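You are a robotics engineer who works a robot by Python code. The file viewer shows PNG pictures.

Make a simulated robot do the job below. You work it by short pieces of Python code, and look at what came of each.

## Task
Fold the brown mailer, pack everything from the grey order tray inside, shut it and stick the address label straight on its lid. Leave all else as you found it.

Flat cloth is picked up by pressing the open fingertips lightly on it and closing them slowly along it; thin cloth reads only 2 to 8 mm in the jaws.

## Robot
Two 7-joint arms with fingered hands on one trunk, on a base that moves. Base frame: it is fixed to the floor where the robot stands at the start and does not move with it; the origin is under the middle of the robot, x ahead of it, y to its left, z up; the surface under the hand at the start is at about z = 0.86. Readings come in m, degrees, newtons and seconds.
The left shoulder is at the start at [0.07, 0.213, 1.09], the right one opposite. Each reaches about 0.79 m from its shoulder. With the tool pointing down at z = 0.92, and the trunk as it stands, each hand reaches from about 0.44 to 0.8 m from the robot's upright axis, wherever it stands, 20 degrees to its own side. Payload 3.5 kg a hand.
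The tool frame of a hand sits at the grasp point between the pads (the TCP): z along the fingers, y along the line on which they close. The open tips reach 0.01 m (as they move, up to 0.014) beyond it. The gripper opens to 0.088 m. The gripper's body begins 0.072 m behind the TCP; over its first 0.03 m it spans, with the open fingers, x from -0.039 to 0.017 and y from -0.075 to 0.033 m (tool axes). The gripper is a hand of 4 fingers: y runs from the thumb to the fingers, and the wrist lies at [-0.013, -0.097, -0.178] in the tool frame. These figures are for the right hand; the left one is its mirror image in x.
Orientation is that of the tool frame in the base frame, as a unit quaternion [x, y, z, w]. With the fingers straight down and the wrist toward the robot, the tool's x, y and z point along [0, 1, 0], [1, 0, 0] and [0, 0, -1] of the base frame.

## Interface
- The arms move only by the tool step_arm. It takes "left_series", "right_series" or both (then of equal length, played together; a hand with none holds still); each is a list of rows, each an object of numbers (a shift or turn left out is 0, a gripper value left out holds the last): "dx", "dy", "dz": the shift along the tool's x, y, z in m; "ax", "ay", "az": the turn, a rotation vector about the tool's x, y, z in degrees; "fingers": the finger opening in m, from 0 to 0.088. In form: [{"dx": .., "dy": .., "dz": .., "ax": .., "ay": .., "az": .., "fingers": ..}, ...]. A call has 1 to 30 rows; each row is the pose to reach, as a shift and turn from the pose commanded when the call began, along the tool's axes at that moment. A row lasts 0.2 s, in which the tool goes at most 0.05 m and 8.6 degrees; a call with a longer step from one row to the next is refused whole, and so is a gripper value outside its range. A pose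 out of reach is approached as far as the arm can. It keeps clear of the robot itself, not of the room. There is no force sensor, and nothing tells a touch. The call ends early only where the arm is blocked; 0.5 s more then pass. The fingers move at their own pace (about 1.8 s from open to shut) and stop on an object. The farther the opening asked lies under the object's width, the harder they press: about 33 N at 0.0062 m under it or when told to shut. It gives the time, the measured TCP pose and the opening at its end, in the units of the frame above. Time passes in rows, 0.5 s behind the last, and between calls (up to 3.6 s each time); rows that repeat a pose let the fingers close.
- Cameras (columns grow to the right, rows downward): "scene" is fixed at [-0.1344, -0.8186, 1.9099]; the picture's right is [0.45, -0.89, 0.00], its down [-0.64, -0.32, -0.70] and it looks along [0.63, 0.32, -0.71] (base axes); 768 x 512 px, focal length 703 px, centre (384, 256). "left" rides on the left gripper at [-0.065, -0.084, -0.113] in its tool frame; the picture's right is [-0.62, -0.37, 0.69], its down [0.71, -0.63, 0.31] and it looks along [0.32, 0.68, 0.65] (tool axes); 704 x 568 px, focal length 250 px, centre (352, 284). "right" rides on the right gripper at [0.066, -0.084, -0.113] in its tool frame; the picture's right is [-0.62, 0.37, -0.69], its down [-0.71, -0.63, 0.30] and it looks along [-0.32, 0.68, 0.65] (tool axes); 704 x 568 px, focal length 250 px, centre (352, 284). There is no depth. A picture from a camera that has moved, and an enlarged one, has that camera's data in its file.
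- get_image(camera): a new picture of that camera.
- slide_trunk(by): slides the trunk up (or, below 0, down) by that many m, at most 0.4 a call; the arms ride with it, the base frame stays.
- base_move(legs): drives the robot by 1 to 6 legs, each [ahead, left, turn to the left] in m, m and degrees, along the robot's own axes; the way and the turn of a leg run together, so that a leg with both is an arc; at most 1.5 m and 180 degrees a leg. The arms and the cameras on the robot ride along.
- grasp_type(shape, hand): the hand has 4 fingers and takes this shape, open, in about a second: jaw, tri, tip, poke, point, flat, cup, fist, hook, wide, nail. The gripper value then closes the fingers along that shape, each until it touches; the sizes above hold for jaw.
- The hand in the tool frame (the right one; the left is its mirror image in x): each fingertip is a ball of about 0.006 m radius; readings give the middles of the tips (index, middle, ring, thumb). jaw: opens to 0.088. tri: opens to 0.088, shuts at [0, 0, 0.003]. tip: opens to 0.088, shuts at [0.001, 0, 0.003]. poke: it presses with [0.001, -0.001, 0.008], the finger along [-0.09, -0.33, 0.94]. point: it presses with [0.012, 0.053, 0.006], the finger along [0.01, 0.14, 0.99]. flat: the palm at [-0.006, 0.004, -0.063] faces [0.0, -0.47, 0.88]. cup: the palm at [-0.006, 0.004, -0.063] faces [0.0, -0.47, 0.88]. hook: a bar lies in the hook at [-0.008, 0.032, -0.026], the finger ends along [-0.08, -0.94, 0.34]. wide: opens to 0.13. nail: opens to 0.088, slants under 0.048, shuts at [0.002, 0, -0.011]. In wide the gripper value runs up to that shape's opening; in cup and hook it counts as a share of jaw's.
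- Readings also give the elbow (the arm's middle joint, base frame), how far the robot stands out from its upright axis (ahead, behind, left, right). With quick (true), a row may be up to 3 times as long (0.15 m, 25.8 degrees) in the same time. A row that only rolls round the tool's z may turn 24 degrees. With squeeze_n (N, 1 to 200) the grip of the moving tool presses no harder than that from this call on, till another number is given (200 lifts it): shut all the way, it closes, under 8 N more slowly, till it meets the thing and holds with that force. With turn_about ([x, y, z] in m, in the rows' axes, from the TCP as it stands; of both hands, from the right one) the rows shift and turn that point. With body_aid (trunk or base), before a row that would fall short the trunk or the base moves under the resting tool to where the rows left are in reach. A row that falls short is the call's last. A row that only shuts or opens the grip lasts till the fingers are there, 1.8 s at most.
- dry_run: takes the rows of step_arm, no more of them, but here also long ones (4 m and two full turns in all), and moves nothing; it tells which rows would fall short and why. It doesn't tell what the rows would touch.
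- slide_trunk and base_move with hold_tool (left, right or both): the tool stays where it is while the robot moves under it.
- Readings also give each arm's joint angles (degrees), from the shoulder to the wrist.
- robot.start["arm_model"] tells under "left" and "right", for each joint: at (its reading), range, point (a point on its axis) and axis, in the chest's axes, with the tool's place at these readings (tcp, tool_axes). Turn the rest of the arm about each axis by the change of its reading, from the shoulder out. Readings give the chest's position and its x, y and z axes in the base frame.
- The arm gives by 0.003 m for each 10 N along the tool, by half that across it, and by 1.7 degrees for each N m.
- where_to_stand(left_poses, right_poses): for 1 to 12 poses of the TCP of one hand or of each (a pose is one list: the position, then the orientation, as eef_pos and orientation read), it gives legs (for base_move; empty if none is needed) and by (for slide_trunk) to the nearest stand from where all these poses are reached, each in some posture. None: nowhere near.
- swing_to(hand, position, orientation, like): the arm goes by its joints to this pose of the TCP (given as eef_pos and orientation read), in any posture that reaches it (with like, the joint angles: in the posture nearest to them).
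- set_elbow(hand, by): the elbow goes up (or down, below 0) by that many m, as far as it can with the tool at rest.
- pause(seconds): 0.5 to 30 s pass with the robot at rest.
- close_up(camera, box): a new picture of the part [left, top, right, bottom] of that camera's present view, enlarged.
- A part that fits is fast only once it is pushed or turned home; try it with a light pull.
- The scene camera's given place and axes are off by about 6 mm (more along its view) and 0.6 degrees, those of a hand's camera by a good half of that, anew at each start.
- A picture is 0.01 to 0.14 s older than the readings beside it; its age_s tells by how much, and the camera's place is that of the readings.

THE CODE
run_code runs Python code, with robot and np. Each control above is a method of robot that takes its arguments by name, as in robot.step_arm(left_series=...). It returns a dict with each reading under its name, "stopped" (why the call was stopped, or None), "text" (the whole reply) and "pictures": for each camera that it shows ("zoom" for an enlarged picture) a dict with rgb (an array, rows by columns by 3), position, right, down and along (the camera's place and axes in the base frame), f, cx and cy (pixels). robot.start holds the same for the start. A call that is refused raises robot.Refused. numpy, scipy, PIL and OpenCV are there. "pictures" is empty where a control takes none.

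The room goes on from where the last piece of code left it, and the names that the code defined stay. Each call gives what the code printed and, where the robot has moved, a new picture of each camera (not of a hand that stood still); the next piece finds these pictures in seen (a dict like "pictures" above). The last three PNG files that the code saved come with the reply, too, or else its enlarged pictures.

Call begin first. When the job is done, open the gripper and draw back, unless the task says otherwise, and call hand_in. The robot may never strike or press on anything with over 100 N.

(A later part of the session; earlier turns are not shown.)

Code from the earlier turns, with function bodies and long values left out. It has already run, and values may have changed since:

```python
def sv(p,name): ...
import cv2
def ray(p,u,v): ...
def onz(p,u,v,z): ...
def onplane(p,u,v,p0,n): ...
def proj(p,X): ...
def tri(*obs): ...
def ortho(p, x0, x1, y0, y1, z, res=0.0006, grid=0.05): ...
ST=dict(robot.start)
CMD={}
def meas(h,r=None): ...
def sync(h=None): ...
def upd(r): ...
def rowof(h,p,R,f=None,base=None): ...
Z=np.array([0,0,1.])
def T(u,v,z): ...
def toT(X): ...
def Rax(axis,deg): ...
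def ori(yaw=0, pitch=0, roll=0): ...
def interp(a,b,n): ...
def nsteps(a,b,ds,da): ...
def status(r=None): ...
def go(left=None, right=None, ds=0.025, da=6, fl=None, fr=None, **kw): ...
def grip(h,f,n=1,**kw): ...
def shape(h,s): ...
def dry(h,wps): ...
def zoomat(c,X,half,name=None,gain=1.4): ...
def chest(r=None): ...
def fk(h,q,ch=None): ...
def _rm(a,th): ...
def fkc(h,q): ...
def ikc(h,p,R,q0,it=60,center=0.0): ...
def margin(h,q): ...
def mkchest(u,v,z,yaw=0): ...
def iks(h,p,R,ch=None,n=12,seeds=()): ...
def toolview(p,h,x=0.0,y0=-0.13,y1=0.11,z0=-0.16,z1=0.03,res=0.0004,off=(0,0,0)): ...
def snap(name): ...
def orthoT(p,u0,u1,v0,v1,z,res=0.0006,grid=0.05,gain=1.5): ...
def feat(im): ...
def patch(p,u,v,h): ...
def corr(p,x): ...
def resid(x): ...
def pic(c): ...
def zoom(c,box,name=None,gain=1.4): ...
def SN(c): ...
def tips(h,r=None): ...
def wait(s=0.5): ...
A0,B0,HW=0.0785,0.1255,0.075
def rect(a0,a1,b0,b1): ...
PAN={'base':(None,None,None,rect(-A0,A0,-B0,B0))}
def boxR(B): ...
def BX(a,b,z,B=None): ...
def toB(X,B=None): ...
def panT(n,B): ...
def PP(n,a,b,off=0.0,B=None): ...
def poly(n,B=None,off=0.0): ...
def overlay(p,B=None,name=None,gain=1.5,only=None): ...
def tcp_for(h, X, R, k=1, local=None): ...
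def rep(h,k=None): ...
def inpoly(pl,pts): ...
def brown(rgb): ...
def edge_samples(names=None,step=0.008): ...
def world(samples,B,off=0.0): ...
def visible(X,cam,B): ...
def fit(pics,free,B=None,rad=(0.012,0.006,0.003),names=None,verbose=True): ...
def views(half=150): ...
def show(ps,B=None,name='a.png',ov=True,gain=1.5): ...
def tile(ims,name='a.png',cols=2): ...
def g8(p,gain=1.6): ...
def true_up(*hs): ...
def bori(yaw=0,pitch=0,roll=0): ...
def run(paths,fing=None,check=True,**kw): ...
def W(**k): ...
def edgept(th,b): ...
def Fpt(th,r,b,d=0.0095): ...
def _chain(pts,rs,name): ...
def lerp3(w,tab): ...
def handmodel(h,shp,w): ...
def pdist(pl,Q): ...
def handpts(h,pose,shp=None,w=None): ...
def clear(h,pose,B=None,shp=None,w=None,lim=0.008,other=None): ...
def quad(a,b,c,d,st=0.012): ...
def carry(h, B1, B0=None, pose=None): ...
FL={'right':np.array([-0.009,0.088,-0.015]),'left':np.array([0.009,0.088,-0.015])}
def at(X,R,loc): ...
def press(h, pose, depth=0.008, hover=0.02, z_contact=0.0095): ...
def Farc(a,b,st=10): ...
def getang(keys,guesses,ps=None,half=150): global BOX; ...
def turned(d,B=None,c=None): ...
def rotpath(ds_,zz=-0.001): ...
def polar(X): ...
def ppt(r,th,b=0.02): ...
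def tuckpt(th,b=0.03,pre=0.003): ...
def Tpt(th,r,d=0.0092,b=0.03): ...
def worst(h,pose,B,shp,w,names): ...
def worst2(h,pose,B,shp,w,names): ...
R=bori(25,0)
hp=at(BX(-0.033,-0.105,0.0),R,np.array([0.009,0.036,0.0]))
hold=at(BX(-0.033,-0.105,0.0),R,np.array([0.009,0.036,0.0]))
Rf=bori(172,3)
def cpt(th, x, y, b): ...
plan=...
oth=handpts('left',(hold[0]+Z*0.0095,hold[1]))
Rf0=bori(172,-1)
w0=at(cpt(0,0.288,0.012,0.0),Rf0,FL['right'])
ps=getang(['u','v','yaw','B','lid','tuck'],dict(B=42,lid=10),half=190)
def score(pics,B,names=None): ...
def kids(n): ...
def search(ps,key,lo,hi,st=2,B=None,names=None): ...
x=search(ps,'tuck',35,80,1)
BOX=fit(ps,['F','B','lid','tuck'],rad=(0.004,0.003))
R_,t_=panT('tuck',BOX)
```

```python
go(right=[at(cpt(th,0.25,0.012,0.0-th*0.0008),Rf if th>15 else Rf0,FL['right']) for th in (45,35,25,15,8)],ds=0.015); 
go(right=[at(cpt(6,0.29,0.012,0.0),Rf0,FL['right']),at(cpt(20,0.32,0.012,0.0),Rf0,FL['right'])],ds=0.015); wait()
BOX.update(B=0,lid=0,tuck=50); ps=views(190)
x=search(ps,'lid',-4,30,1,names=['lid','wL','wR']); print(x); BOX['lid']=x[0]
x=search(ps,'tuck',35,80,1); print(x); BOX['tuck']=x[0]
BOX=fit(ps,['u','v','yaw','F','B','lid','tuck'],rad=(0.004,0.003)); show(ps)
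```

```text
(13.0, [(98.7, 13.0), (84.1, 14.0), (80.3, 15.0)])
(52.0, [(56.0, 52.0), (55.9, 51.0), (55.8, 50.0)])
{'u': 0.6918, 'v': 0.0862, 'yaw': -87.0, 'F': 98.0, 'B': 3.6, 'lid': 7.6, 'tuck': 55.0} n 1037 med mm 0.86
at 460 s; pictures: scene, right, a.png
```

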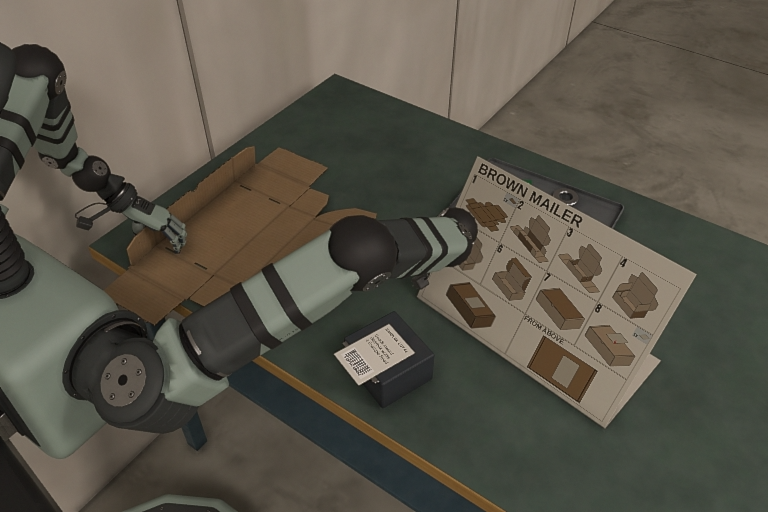

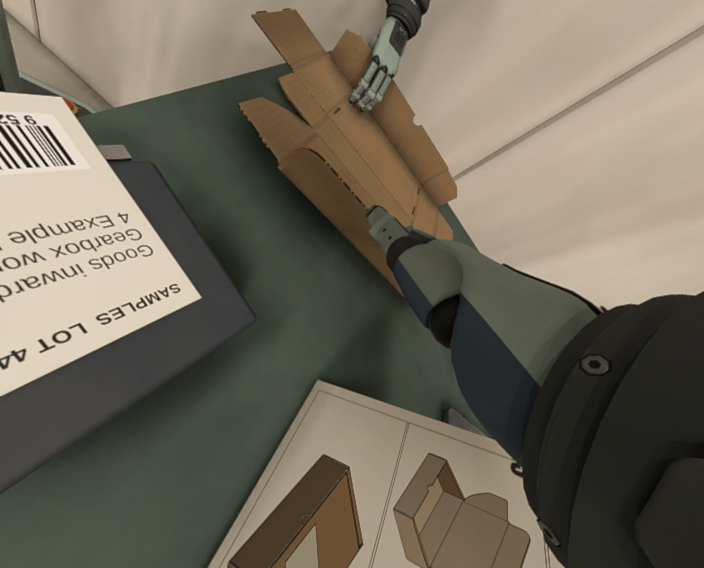

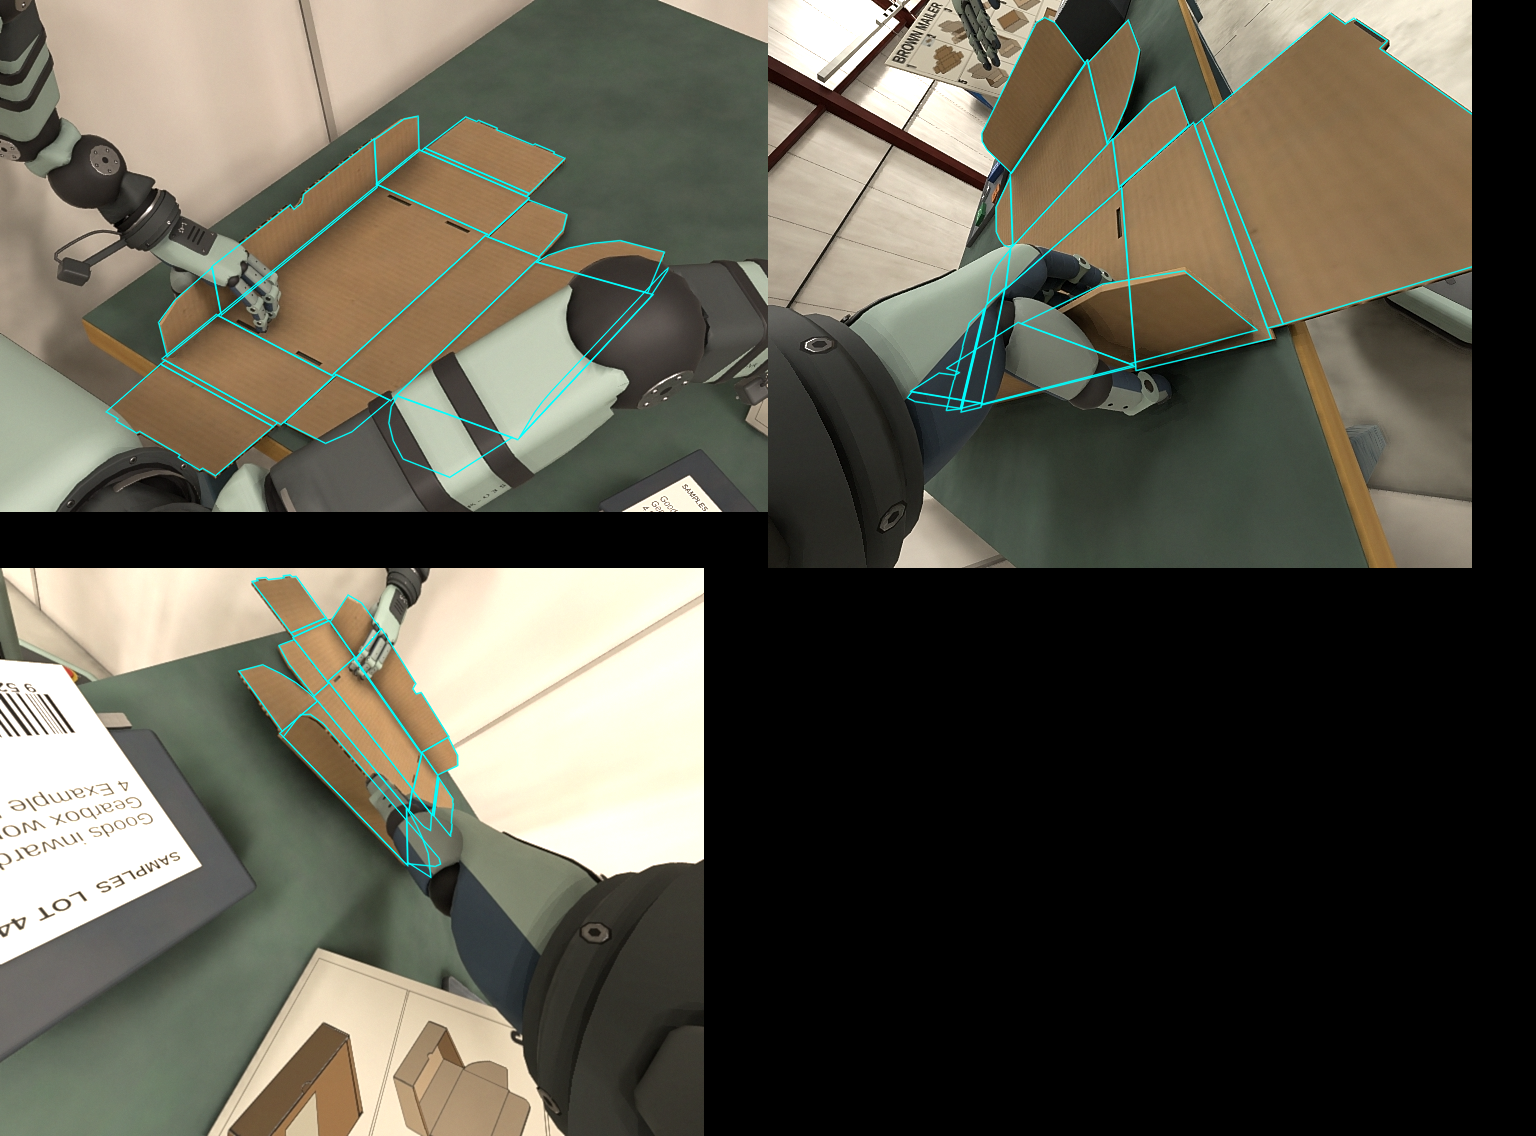

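```python
plan=[(0,0.275,0.010,0.0),(0,0.212,0.010,0.0),(5,0.208,0,0),(12,0.203,0,-0.005),(20,0.198,0,-0.01),(28,0.19,0,-0.02),(36,0.18,0,-0.03),(44,0.165,0,-0.04),(50,0.15,0,-0.05)]
ws=[at(cpt(*p),Rf0 if p[0]<15 else Rf,FL['right']) for p in plan]
for w in ws[:3]: print(clear('right',w,lim=0.004))
go(right=[(ws[0][0]+Z*0.03,Rf0),ws[0]],ds=0.015); go(right=ws[1],ds=0.008); wait(); print(toB(T(*tips('right')[1])))
go(right=ws[2:],ds=0.01); wait(); status()
def chainfit(Bs,lids,half=190):
    global BOX
    ps=views(half); best=max((score(ps,W(B=b,lid=l),['B','eBL','eBR','lid','wL','wR','tuck']),b,l) for b in Bs for l in lids)
    BOX.update(B=best[1],lid=best[2]); BOX=fit(ps,['u','v','yaw','B','lid','tuck'],rad=(0.008,0.004,0.003)); return ps
ps=chainfit(range(30,62,3),range(0,36,3)); show(ps)
R_,t_=panT('lid',BOX); print('tip in lid frame',R_.T@(T(*tips('right')[1])-t_))
```

```text
{}
{'mid-lid': 2, 'mid-tuck': 1}
{'midtip-lid': -3, 'ring-lid': -4, 'ringtip-lid': -4, 'mid-lid': -6, 'idxtip-lid': -3, 'idx-lid': -4, 'thumbtip-tuck': 3, 'midtip-tuck': 3, 'ring-tuck': -4, 'ringtip-tuck': -3, 'mid-tuck': -6, 'idxtip-tuck': -1, 'idx-tuck': -5}
[0.2916 0.0022 0.0083]
L T [0.5624 0.1386 0.8724] err [ 1.8 -3.6 10.8] deg 1.9 w 0.0597 q [118.4, 16.2, -27.8, 109.7, -55.8, -3.7, -82.2] elb [0.47 0.19 1.31]
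R T [ 0.6357 -0.1764  0.9594] err [1.6 0.5 2.3] deg 0.4 w 0.0003 q [124.1, 14.9, 20.3, 95.8, -16.6, -26.6, -77.5] elb [ 0.46 -0.4   1.33]
{'u': 0.6916, 'v': 0.0879, 'yaw': -86.8, 'B': 41.1, 'lid': 24.6, 'tuck': 53.1} n 836 med mm 0.71
tip in lid frame [ 0.2342 -0.049  -0.0078]
at 470 s; pictures: scene, right, a.png
```

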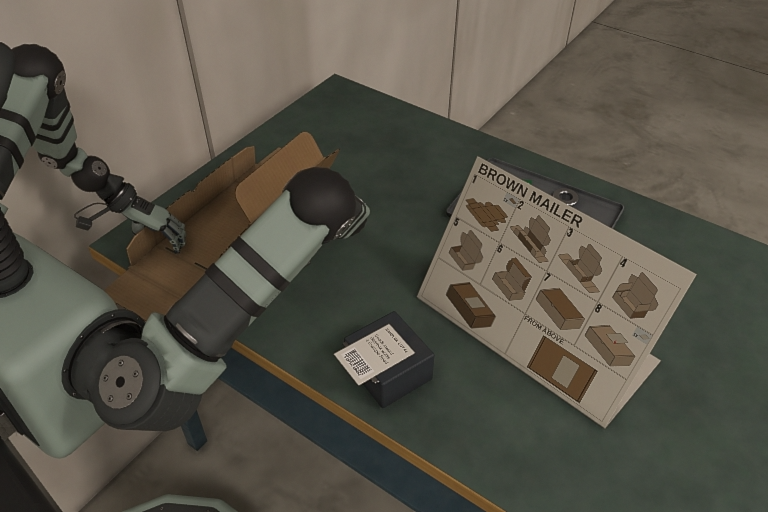

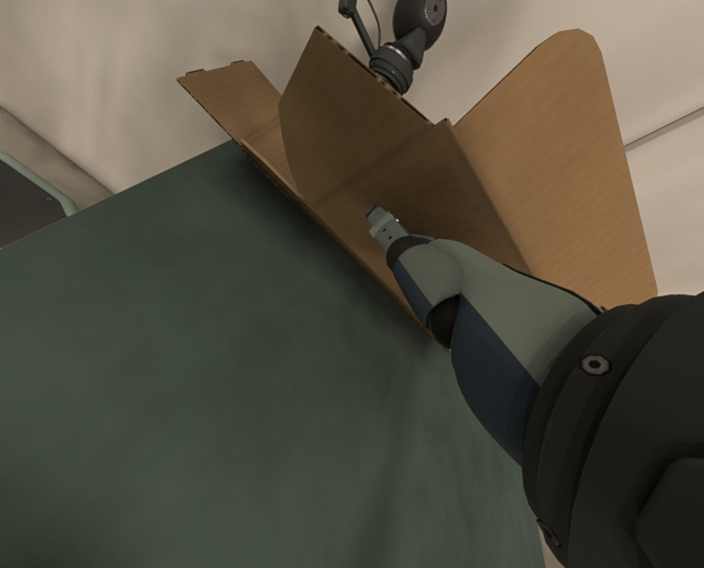

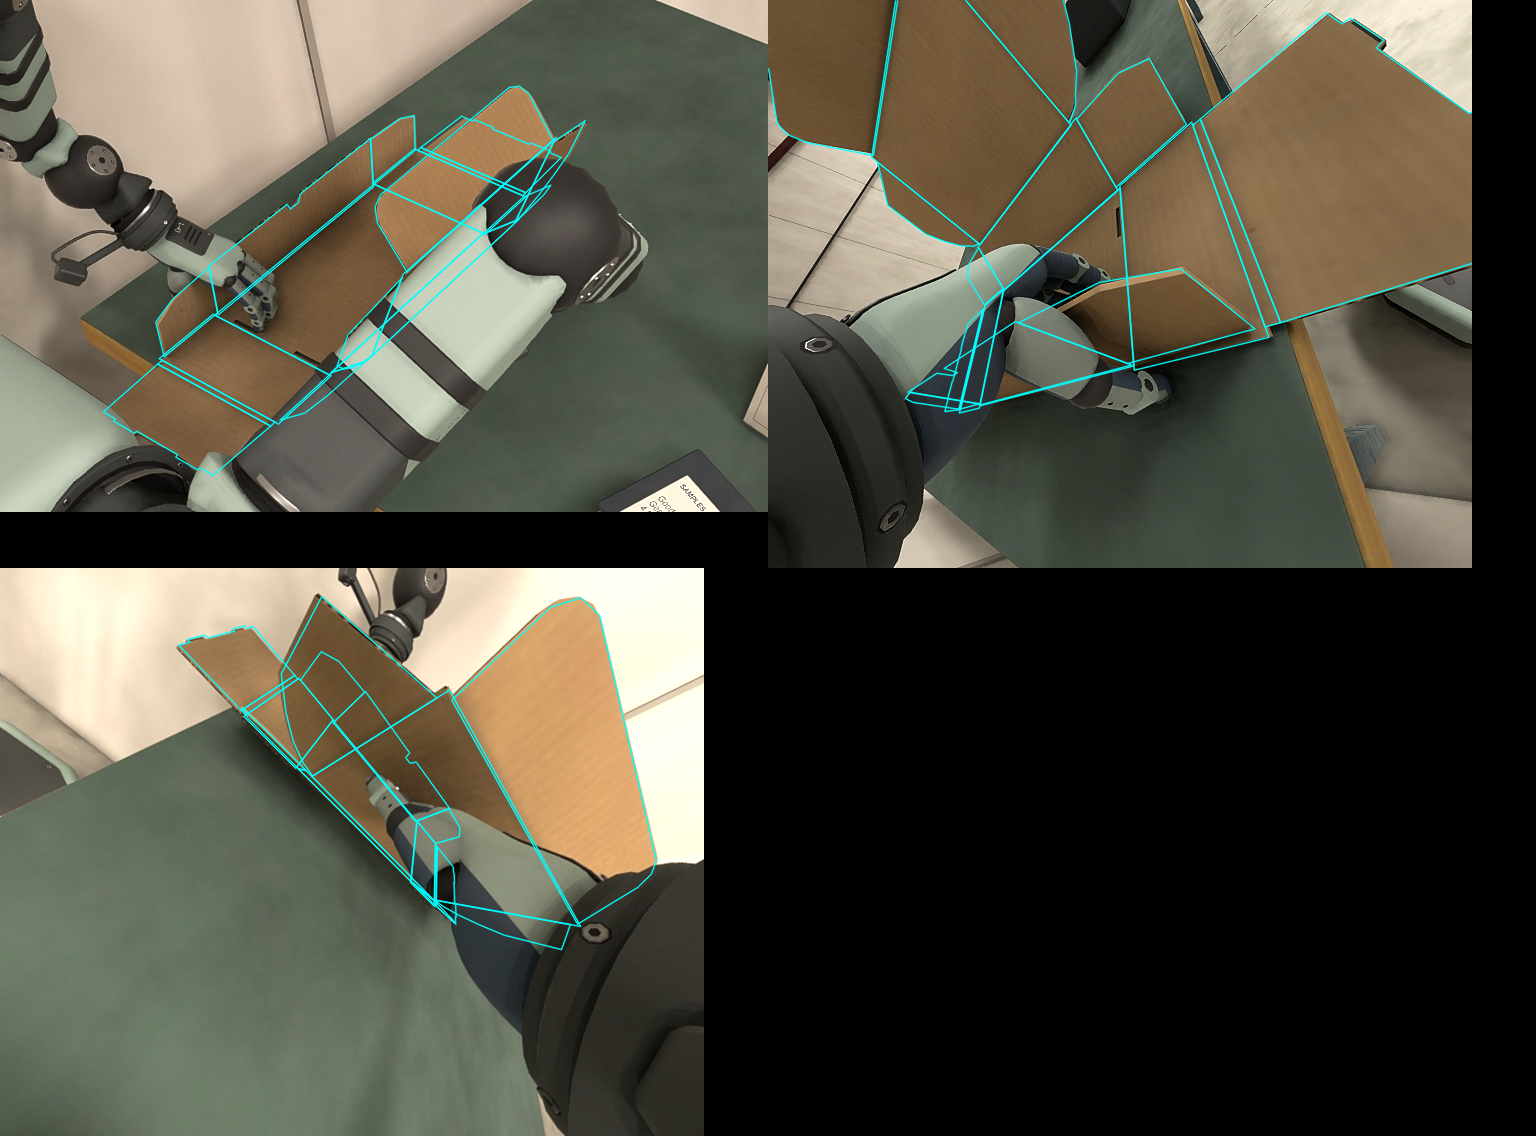

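```python
plan=[(52,0.125,-0.003,-0.06),(55,0.10,-0.006,-0.07),(58,0.075,-0.009,-0.08),(62,0.058,-0.009,-0.085)]+[(th,0.058,-0.009,-0.085) for th in (70,80,90,100)]
go(right=[at(cpt(*p),Rf,FL['right']) for p in plan],ds=0.008); wait(); status()
ps=chainfit(range(84,106,3),range(-9,21,3)); show(ps)
R_,t_=panT('B',BOX); print('tip in B frame',R_.T@(T(*tips('right')[1])-t_))
```

```text
L T [0.5616 0.1408 0.8695] err [ 1.  -1.4  8. ] deg 1.9 w 0.0595 q [118.4, 16.2, -27.7, 109.7, -55.8, -3.7, -82.2] elb [0.47 0.19 1.31]
R T [ 0.6001 -0.0756  0.9086] err [5.8 4.3 7.8] deg 2.2 w 0.0003 q [115.8, 3.7, 27.2, 97.0, -15.0, -10.6, -72.7] elb [ 0.48 -0.34  1.3 ]
{'u': 0.6918, 'v': 0.0843, 'yaw': -87.2, 'B': 102.7, 'lid': 8.5, 'tuck': 53.2} n 674 med mm 0.71
tip in B frame [ 0.1519 -0.0756 -0.0083]
at 475 s; pictures: scene, right, a.png
```

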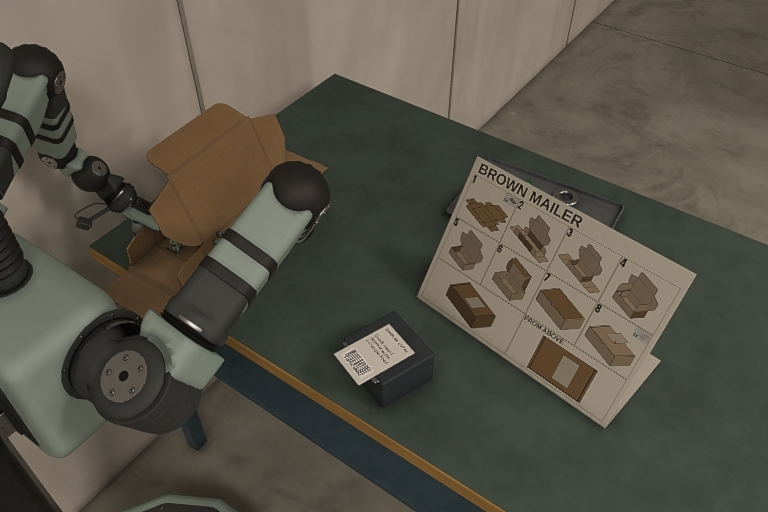

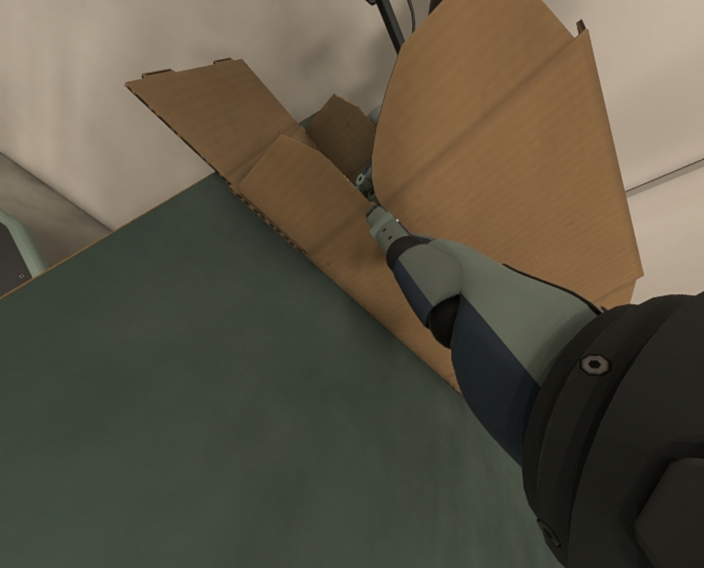

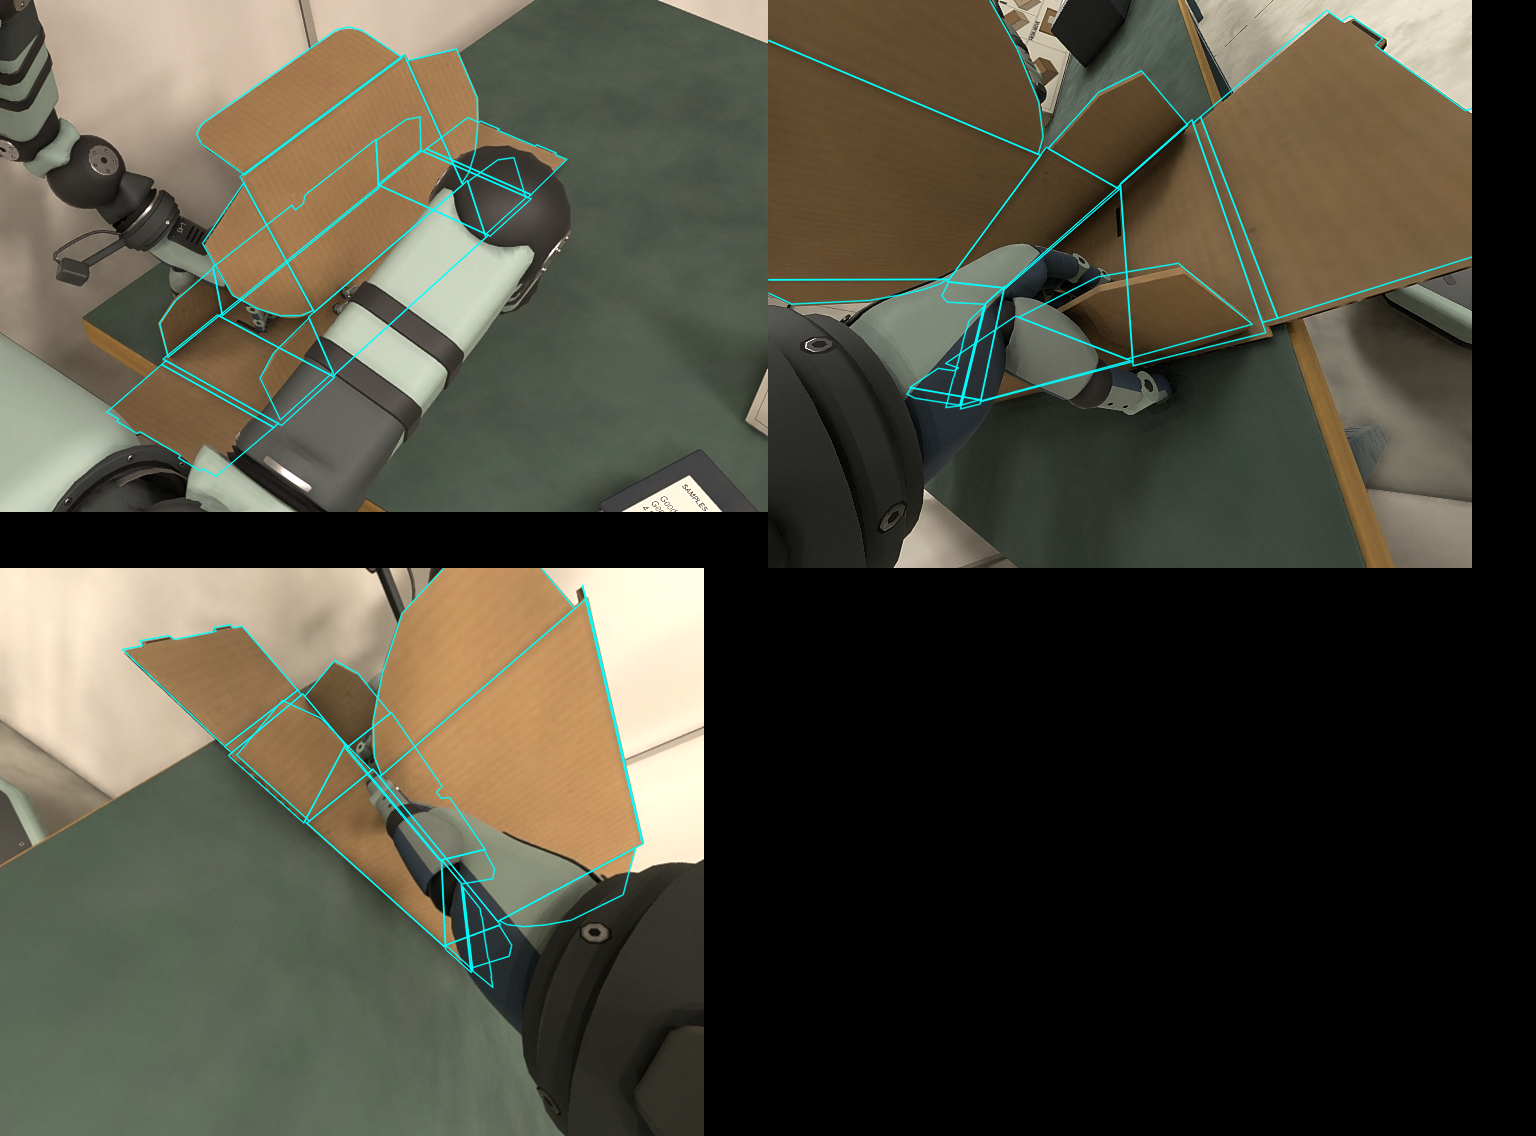

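```python
go(right=at(cpt(100,0.071,-0.009,-0.085),Rf,FL['right']),ds=0.006); wait(); status()
go(right=[at(cpt(th,0.071,-0.009,-0.085),Rf,FL['right']) for th in (90,80,70,60,50)],ds=0.008); wait(); status()
ps=chainfit(range(50,82,3),range(-9,21,3)); show(ps)
R_,t_=panT('B',BOX); print('tip in B frame',R_.T@(T(*tips('right')[1])-t_))
```

```text
L T [0.5629 0.1397 0.8714] err [ 2.3 -2.4  9.8] deg 2.1 w 0.064 q [118.4, 16.2, -27.7, 109.7, -55.9, -3.7, -82.3] elb [0.47 0.19 1.31]
R T [ 0.5978 -0.0792  0.9201] err [4.1 1.4 6.5] deg 1.7 w 0.0003 q [118.1, 3.9, 27.4, 98.6, -14.4, -11.3, -71.8] elb [ 0.48 -0.34  1.31]
L T [0.5627 0.1398 0.8712] err [ 2.1 -2.4  9.6] deg 2.0 w 0.0598 q [118.3, 16.2, -27.7, 109.5, -55.8, -3.6, -82.1] elb [0.47 0.19 1.31]
R T [ 0.5989 -0.1354  0.8961] err [2.5 1.2 5.3] deg 1.9 w 0.0003 q [115.7, 10.8, 22.0, 99.8, -17.8, -13.6, -80.5] elb [ 0.49 -0.38  1.3 ]
{'u': 0.6923, 'v': 0.0882, 'yaw': -87.1, 'B': 57.5, 'lid': 3.5, 'tuck': 59.3} n 729 med mm 0.95
tip in B frame [ 0.1584 -0.0845 -0.0147]
at 480 s; pictures: scene, right, a.png
```

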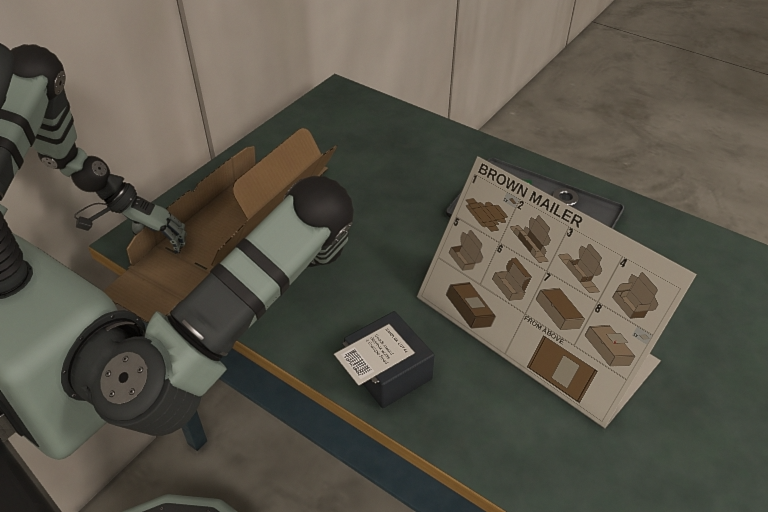

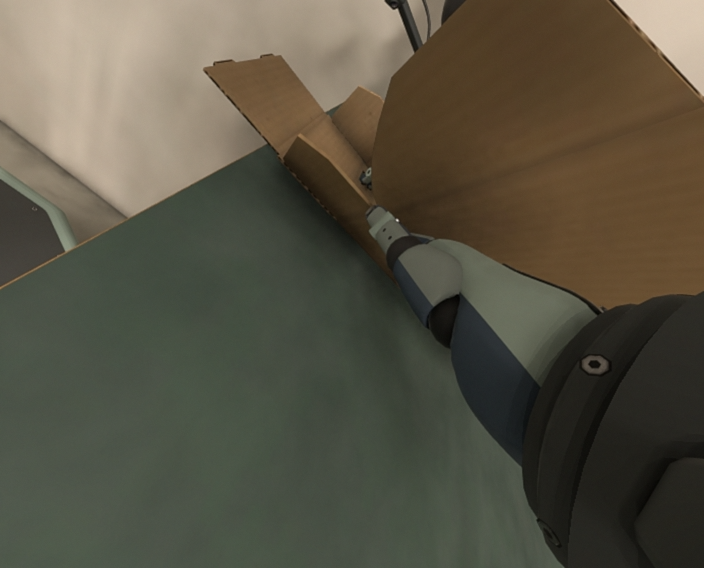

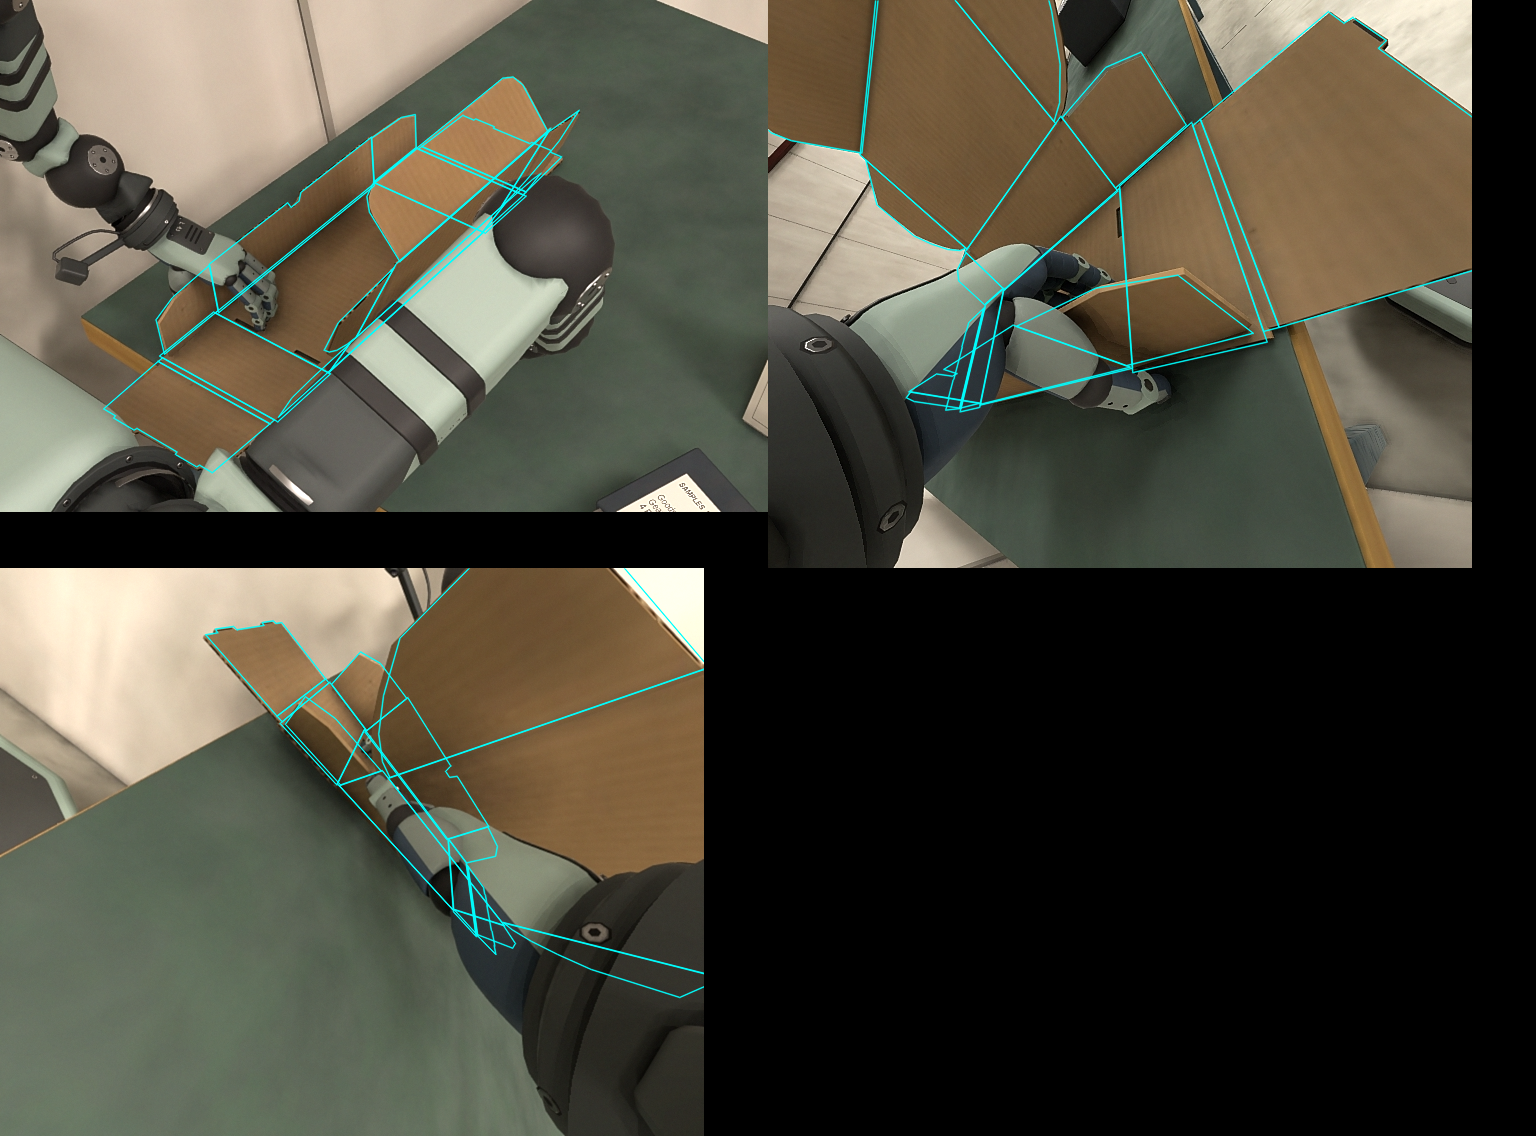

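```python
sync('right'); FLr=np.array(ST['right_fingertips'][1]); print(FLr)
go(right=at(cpt(42,0.060,-0.009,-0.085),Rf,FLr),ds=0.006); true_up('right'); print(toB(T(*tips('right')[1])),toB(cpt(42,0.060,-0.009,-0.085)))
def Barc(a,b,st=10):
    n=int(np.ceil(abs(b-a)/st)); go(right=[at(cpt(th,0.056,-0.009,-0.085),Rf,FLr) for th in np.linspace(a,b,n+1)[1:]],ds=0.008); wait()
Barc(42,120); status()
ps=chainfit(range(105,126,3),range(-9,21,3)); show(ps)
R_,t_=panT('B',BOX); print('tip in B frame',R_.T@(T(*tips('right')[1])-t_))
print(clear('left',meas('left'),W(B=129),lim=0.01))
```

```text
[-0.0079  0.0897 -0.0183]
[ 0.1283 -0.081   0.0318] [ 0.1291 -0.085   0.0322]
L T [0.5628 0.1382 0.8716] err [ 2.1 -4.  10. ] deg 2.0 w 0.0632 q [118.4, 16.2, -27.7, 109.6, -55.9, -3.7, -82.2] elb [0.47 0.19 1.31]
R T [ 0.595  -0.0597  0.892 ] err [0.6 2.  0.2] deg 0.7 w 0.0003 q [113.7, 0.4, 28.3, 94.8, -13.2, -10.0, -71.8] elb [ 0.49 -0.32  1.29]
{'u': 0.6924, 'v': 0.082, 'yaw': -87.2, 'B': 124.7, 'lid': 3.4, 'tuck': 55.6} n 575 med mm 0.49
tip in B frame [ 0.1432 -0.082  -0.0083]
{'ringtip-base': 4, 'midtip-base': 1, 'idxtip-base': 1, 'palm-F': 4, 'flange-tuck': 7, 'palm-eFR': 8, 'thumbbase-eFR': 8, 'idxtip-SR': 6, 'ringtip-table': 7, 'thumbtip-table': 3, 'midtip-table': 4, 'idxtip-table': 4}
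at 488 s; pictures: scene, right, left, a.png
```

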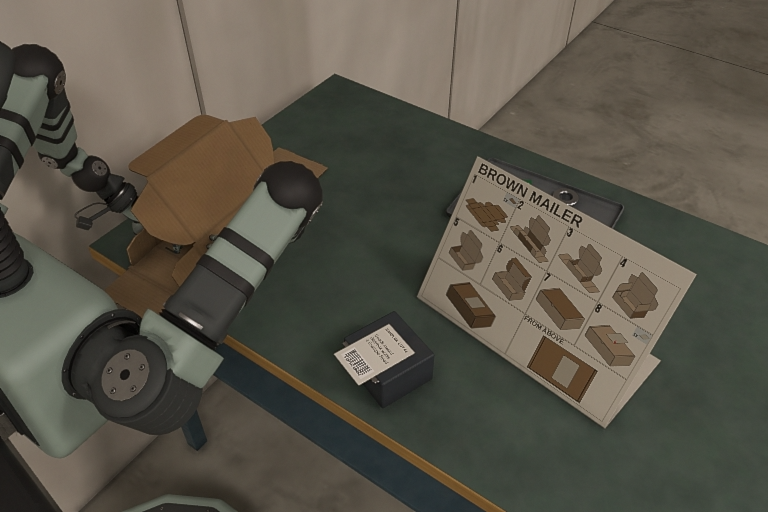

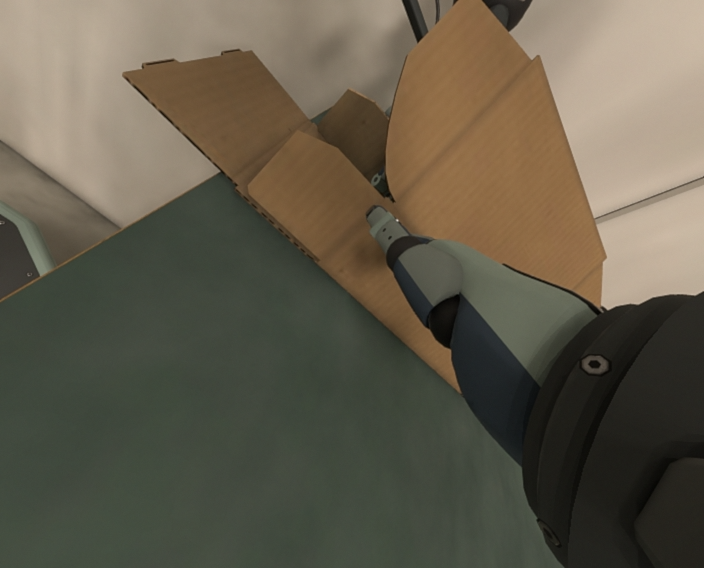

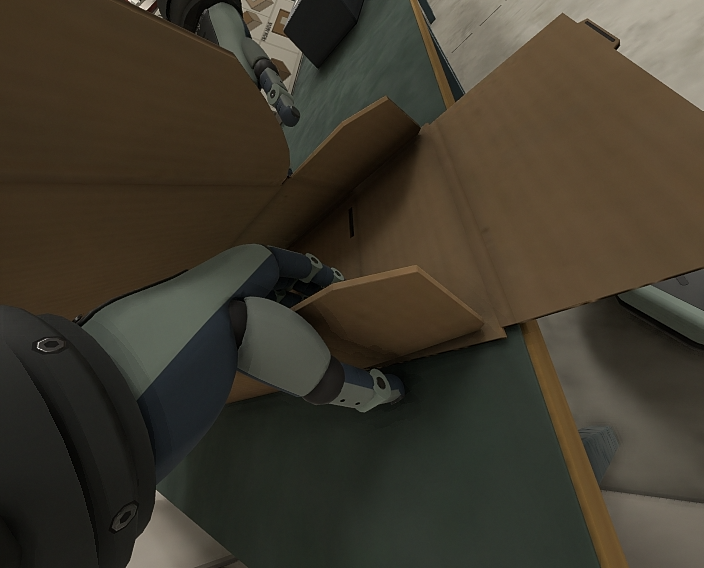

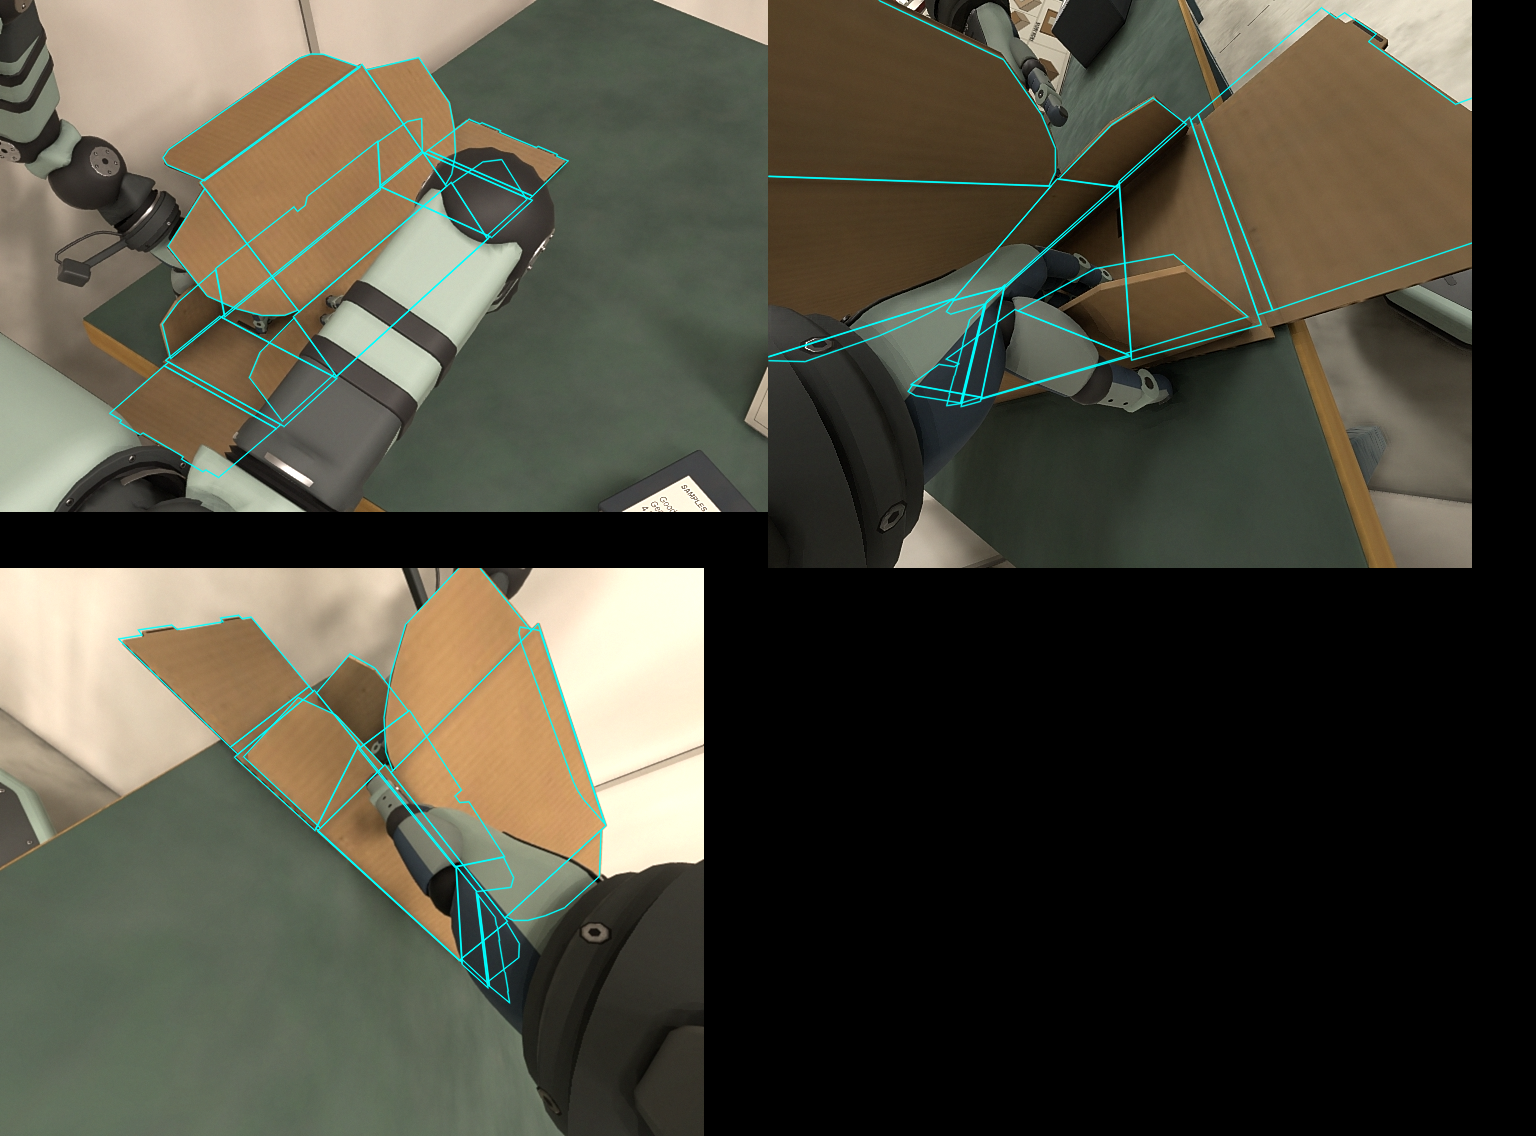

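```python
ps_over=ps
BOX.update(u=0.692,v=0.087,yaw=-87.1)
Barc(120,60)
def chainfit(Bs,lids,half=190,free=('B','lid','tuck')):
    global BOX
    ps=views(half); best=max((score(ps,W(B=b,lid=l),['B','eBL','eBR','lid','wL','wR','tuck']),b,l) for b in Bs for l in lids)
    BOX.update(B=best[1],lid=best[2]); BOX=fit(ps,list(free),rad=(0.008,0.004,0.003)); return ps
ps=chainfit(range(68,96,3),range(-9,21,3)); show(ps)
for hz in (0.001,0,-0.0013,-0.0025):
    HZ=hz
    for p_,g in ((ps,BOX),(ps_over,W(B=122,lid=5))):
        Bx=fit(p_,['u','v','yaw','F','B','lid','tuck'],B=g,rad=(0.006,0.004,0.003)); print(hz,score(p_,Bx))
HZ=-0.0013
```

```text
{'B': 78.3, 'lid': 12.3, 'tuck': 56.3} n 497 med mm 1.20
{'u': 0.6914, 'v': 0.0895, 'yaw': -86.9, 'F': 101.1, 'B': 77.4, 'lid': 13.1, 'tuck': 64.5} n 465 med mm 1.08
0.001 244.8
{'u': 0.6926, 'v': 0.0805, 'yaw': -87.3, 'F': 97.6, 'B': 128.8, 'lid': -0.5, 'tuck': 58.5} n 561 med mm 0.69
0.001 289.0
{'u': 0.6915, 'v': 0.0899, 'yaw': -86.9, 'F': 101.7, 'B': 76.7, 'lid': 13.7, 'tuck': 59.8} n 480 med mm 0.99
0 263.3
{'u': 0.6925, 'v': 0.0811, 'yaw': -87.2, 'F': 96.1, 'B': 127.0, 'lid': 1.3, 'tuck': 57.2} n 569 med mm 0.52
0 294.2
{'u': 0.6921, 'v': 0.0902, 'yaw': -86.8, 'F': 100.3, 'B': 76.4, 'lid': 14.3, 'tuck': 56.7} n 506 med mm 1.08
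-0.0013 286.5
{'u': 0.6924, 'v': 0.082, 'yaw': -87.2, 'F': 94.1, 'B': 124.7, 'lid': 3.4, 'tuck': 55.5} n 576 med mm 0.49
-0.0013 288.8
{'u': 0.6921, 'v': 0.0907, 'yaw': -86.8, 'F': 98.6, 'B': 76.4, 'lid': 14.1, 'tuck': 53.2} n 518 med mm 1.00
-0.0025 297.9
{'u': 0.6922, 'v': 0.0828, 'yaw': -87.2, 'F': 93.8, 'B': 122.7, 'lid': 5.2, 'tuck': 54.1} n 551 med mm 0.54
-0.0025 273.2
at 492 s; pictures: scene, right, a.png
```

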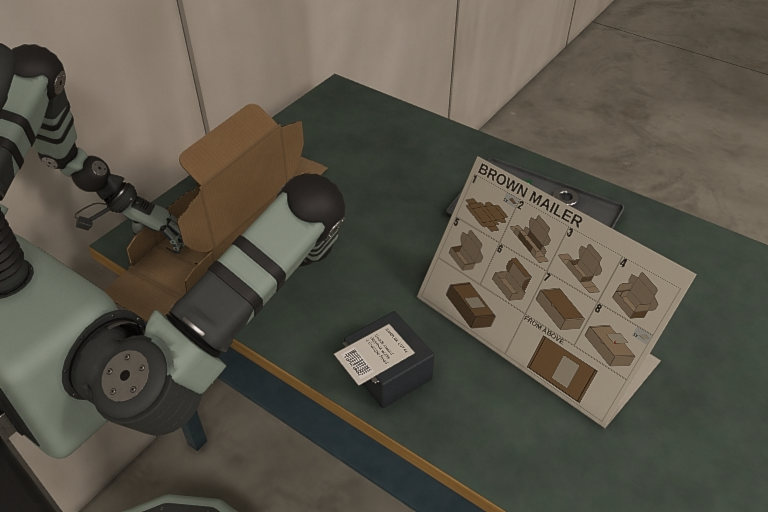

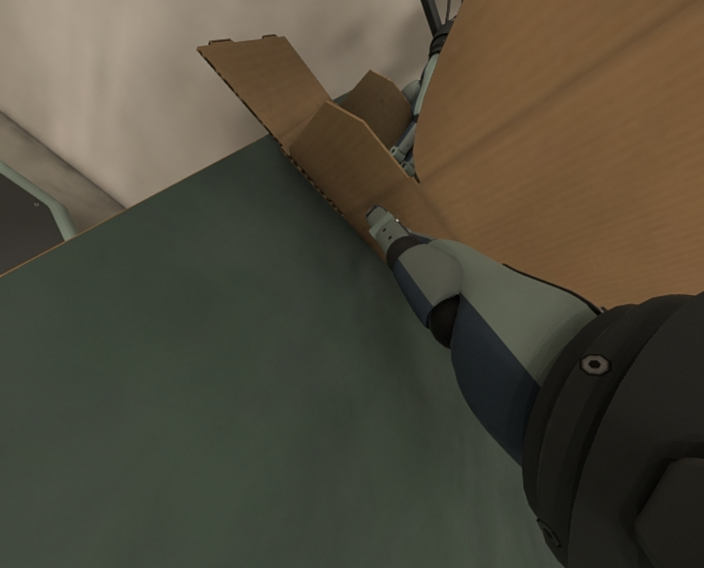

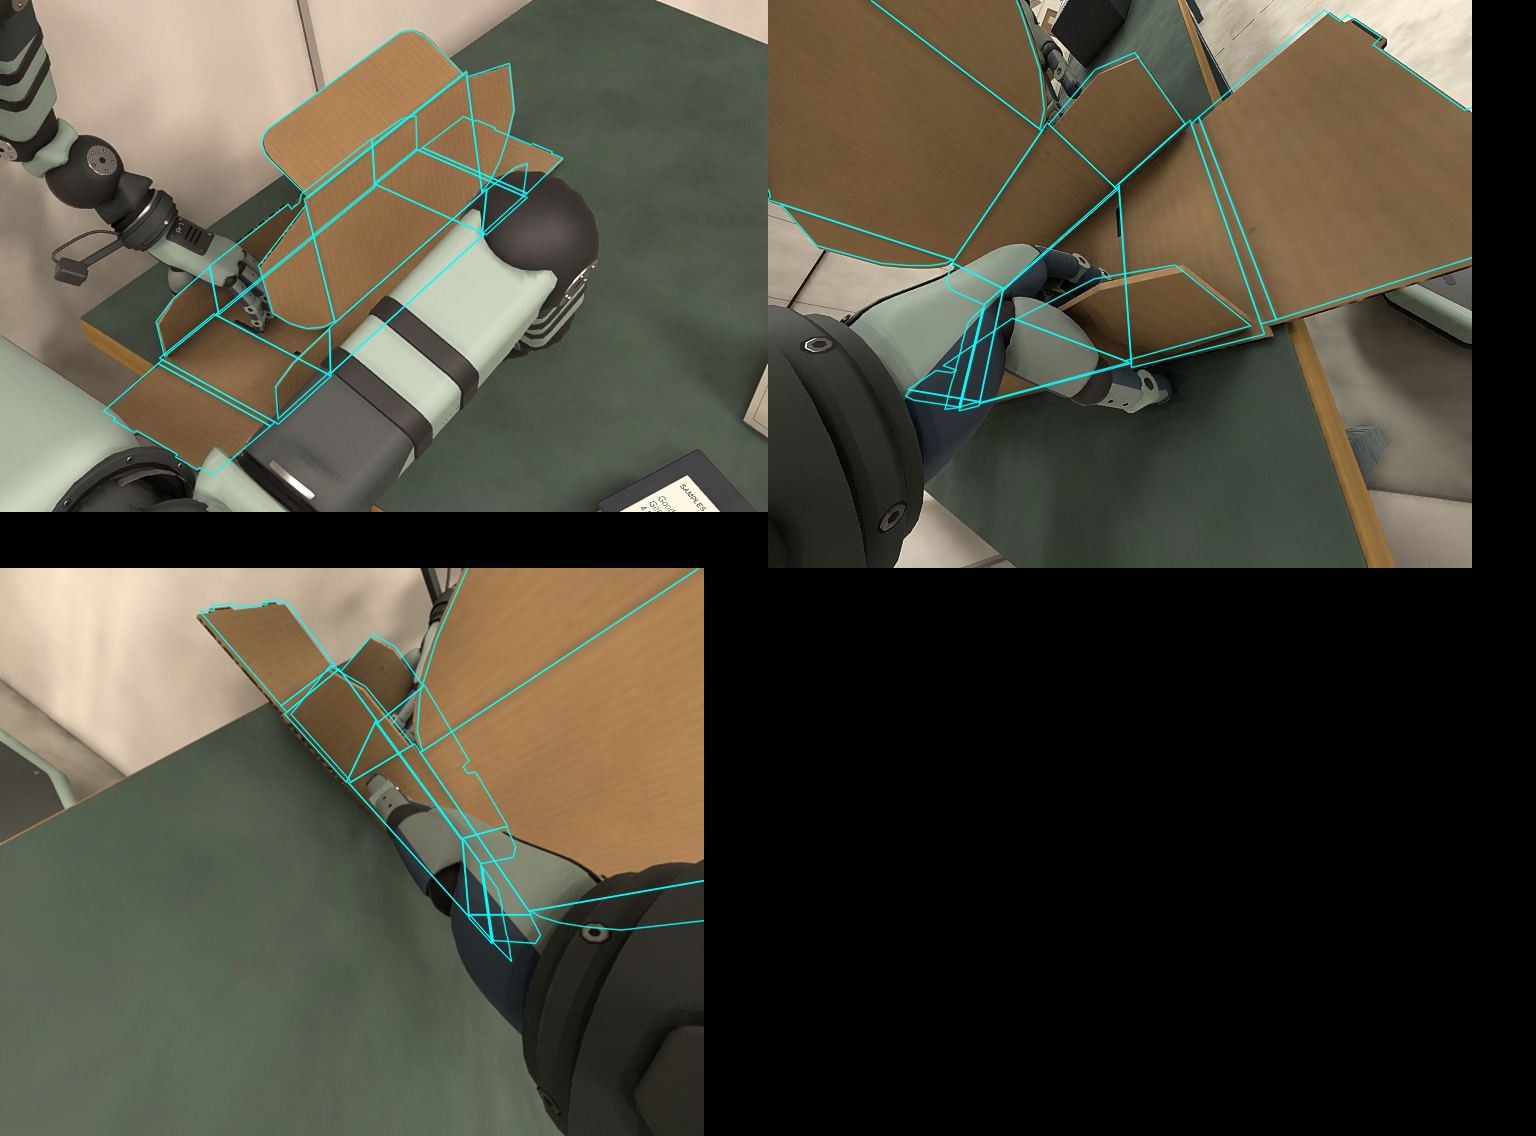

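```python
import inspect
status()
print(BOX)
```

```text
L T [0.5626 0.1385 0.8712] err [ 2.  -3.7  9.6] deg 1.9 w 0.0614 q [118.7, 16.1, -27.8, 109.8, -55.9, -3.9, -82.2] elb [0.47 0.19 1.31]
R T [ 0.5984 -0.1188  0.8816] err [ 1.4  0.2 -1.2] deg 0.3 w 0.0003 q [114.0, 7.6, 23.4, 98.2, -15.8, -11.8, -78.8] elb [ 0.49 -0.36  1.29]
{'u': 0.692, 'v': 0.087, 'yaw': -87.1, 'z': 0.863, 'F': np.float64(97.95388645272068), 'B': np.float64(78.32682225797873), 'lid': np.float64(12.308339098866474), 'tuck': np.float64(56.254699539089565), 'eFL': 0, 'eBL': 0.0, 'wL': 0.0, 'SL': 0.0, 'spL': 0.0, 'IL': 0.0, 'eFR': 0, 'eBR': 0.0, 'wR': 0.0, 'SR': 0.0, 'spR': 0.0, 'IR': 0.0}
at 492 s; pictures: none, as the robot has not moved
```

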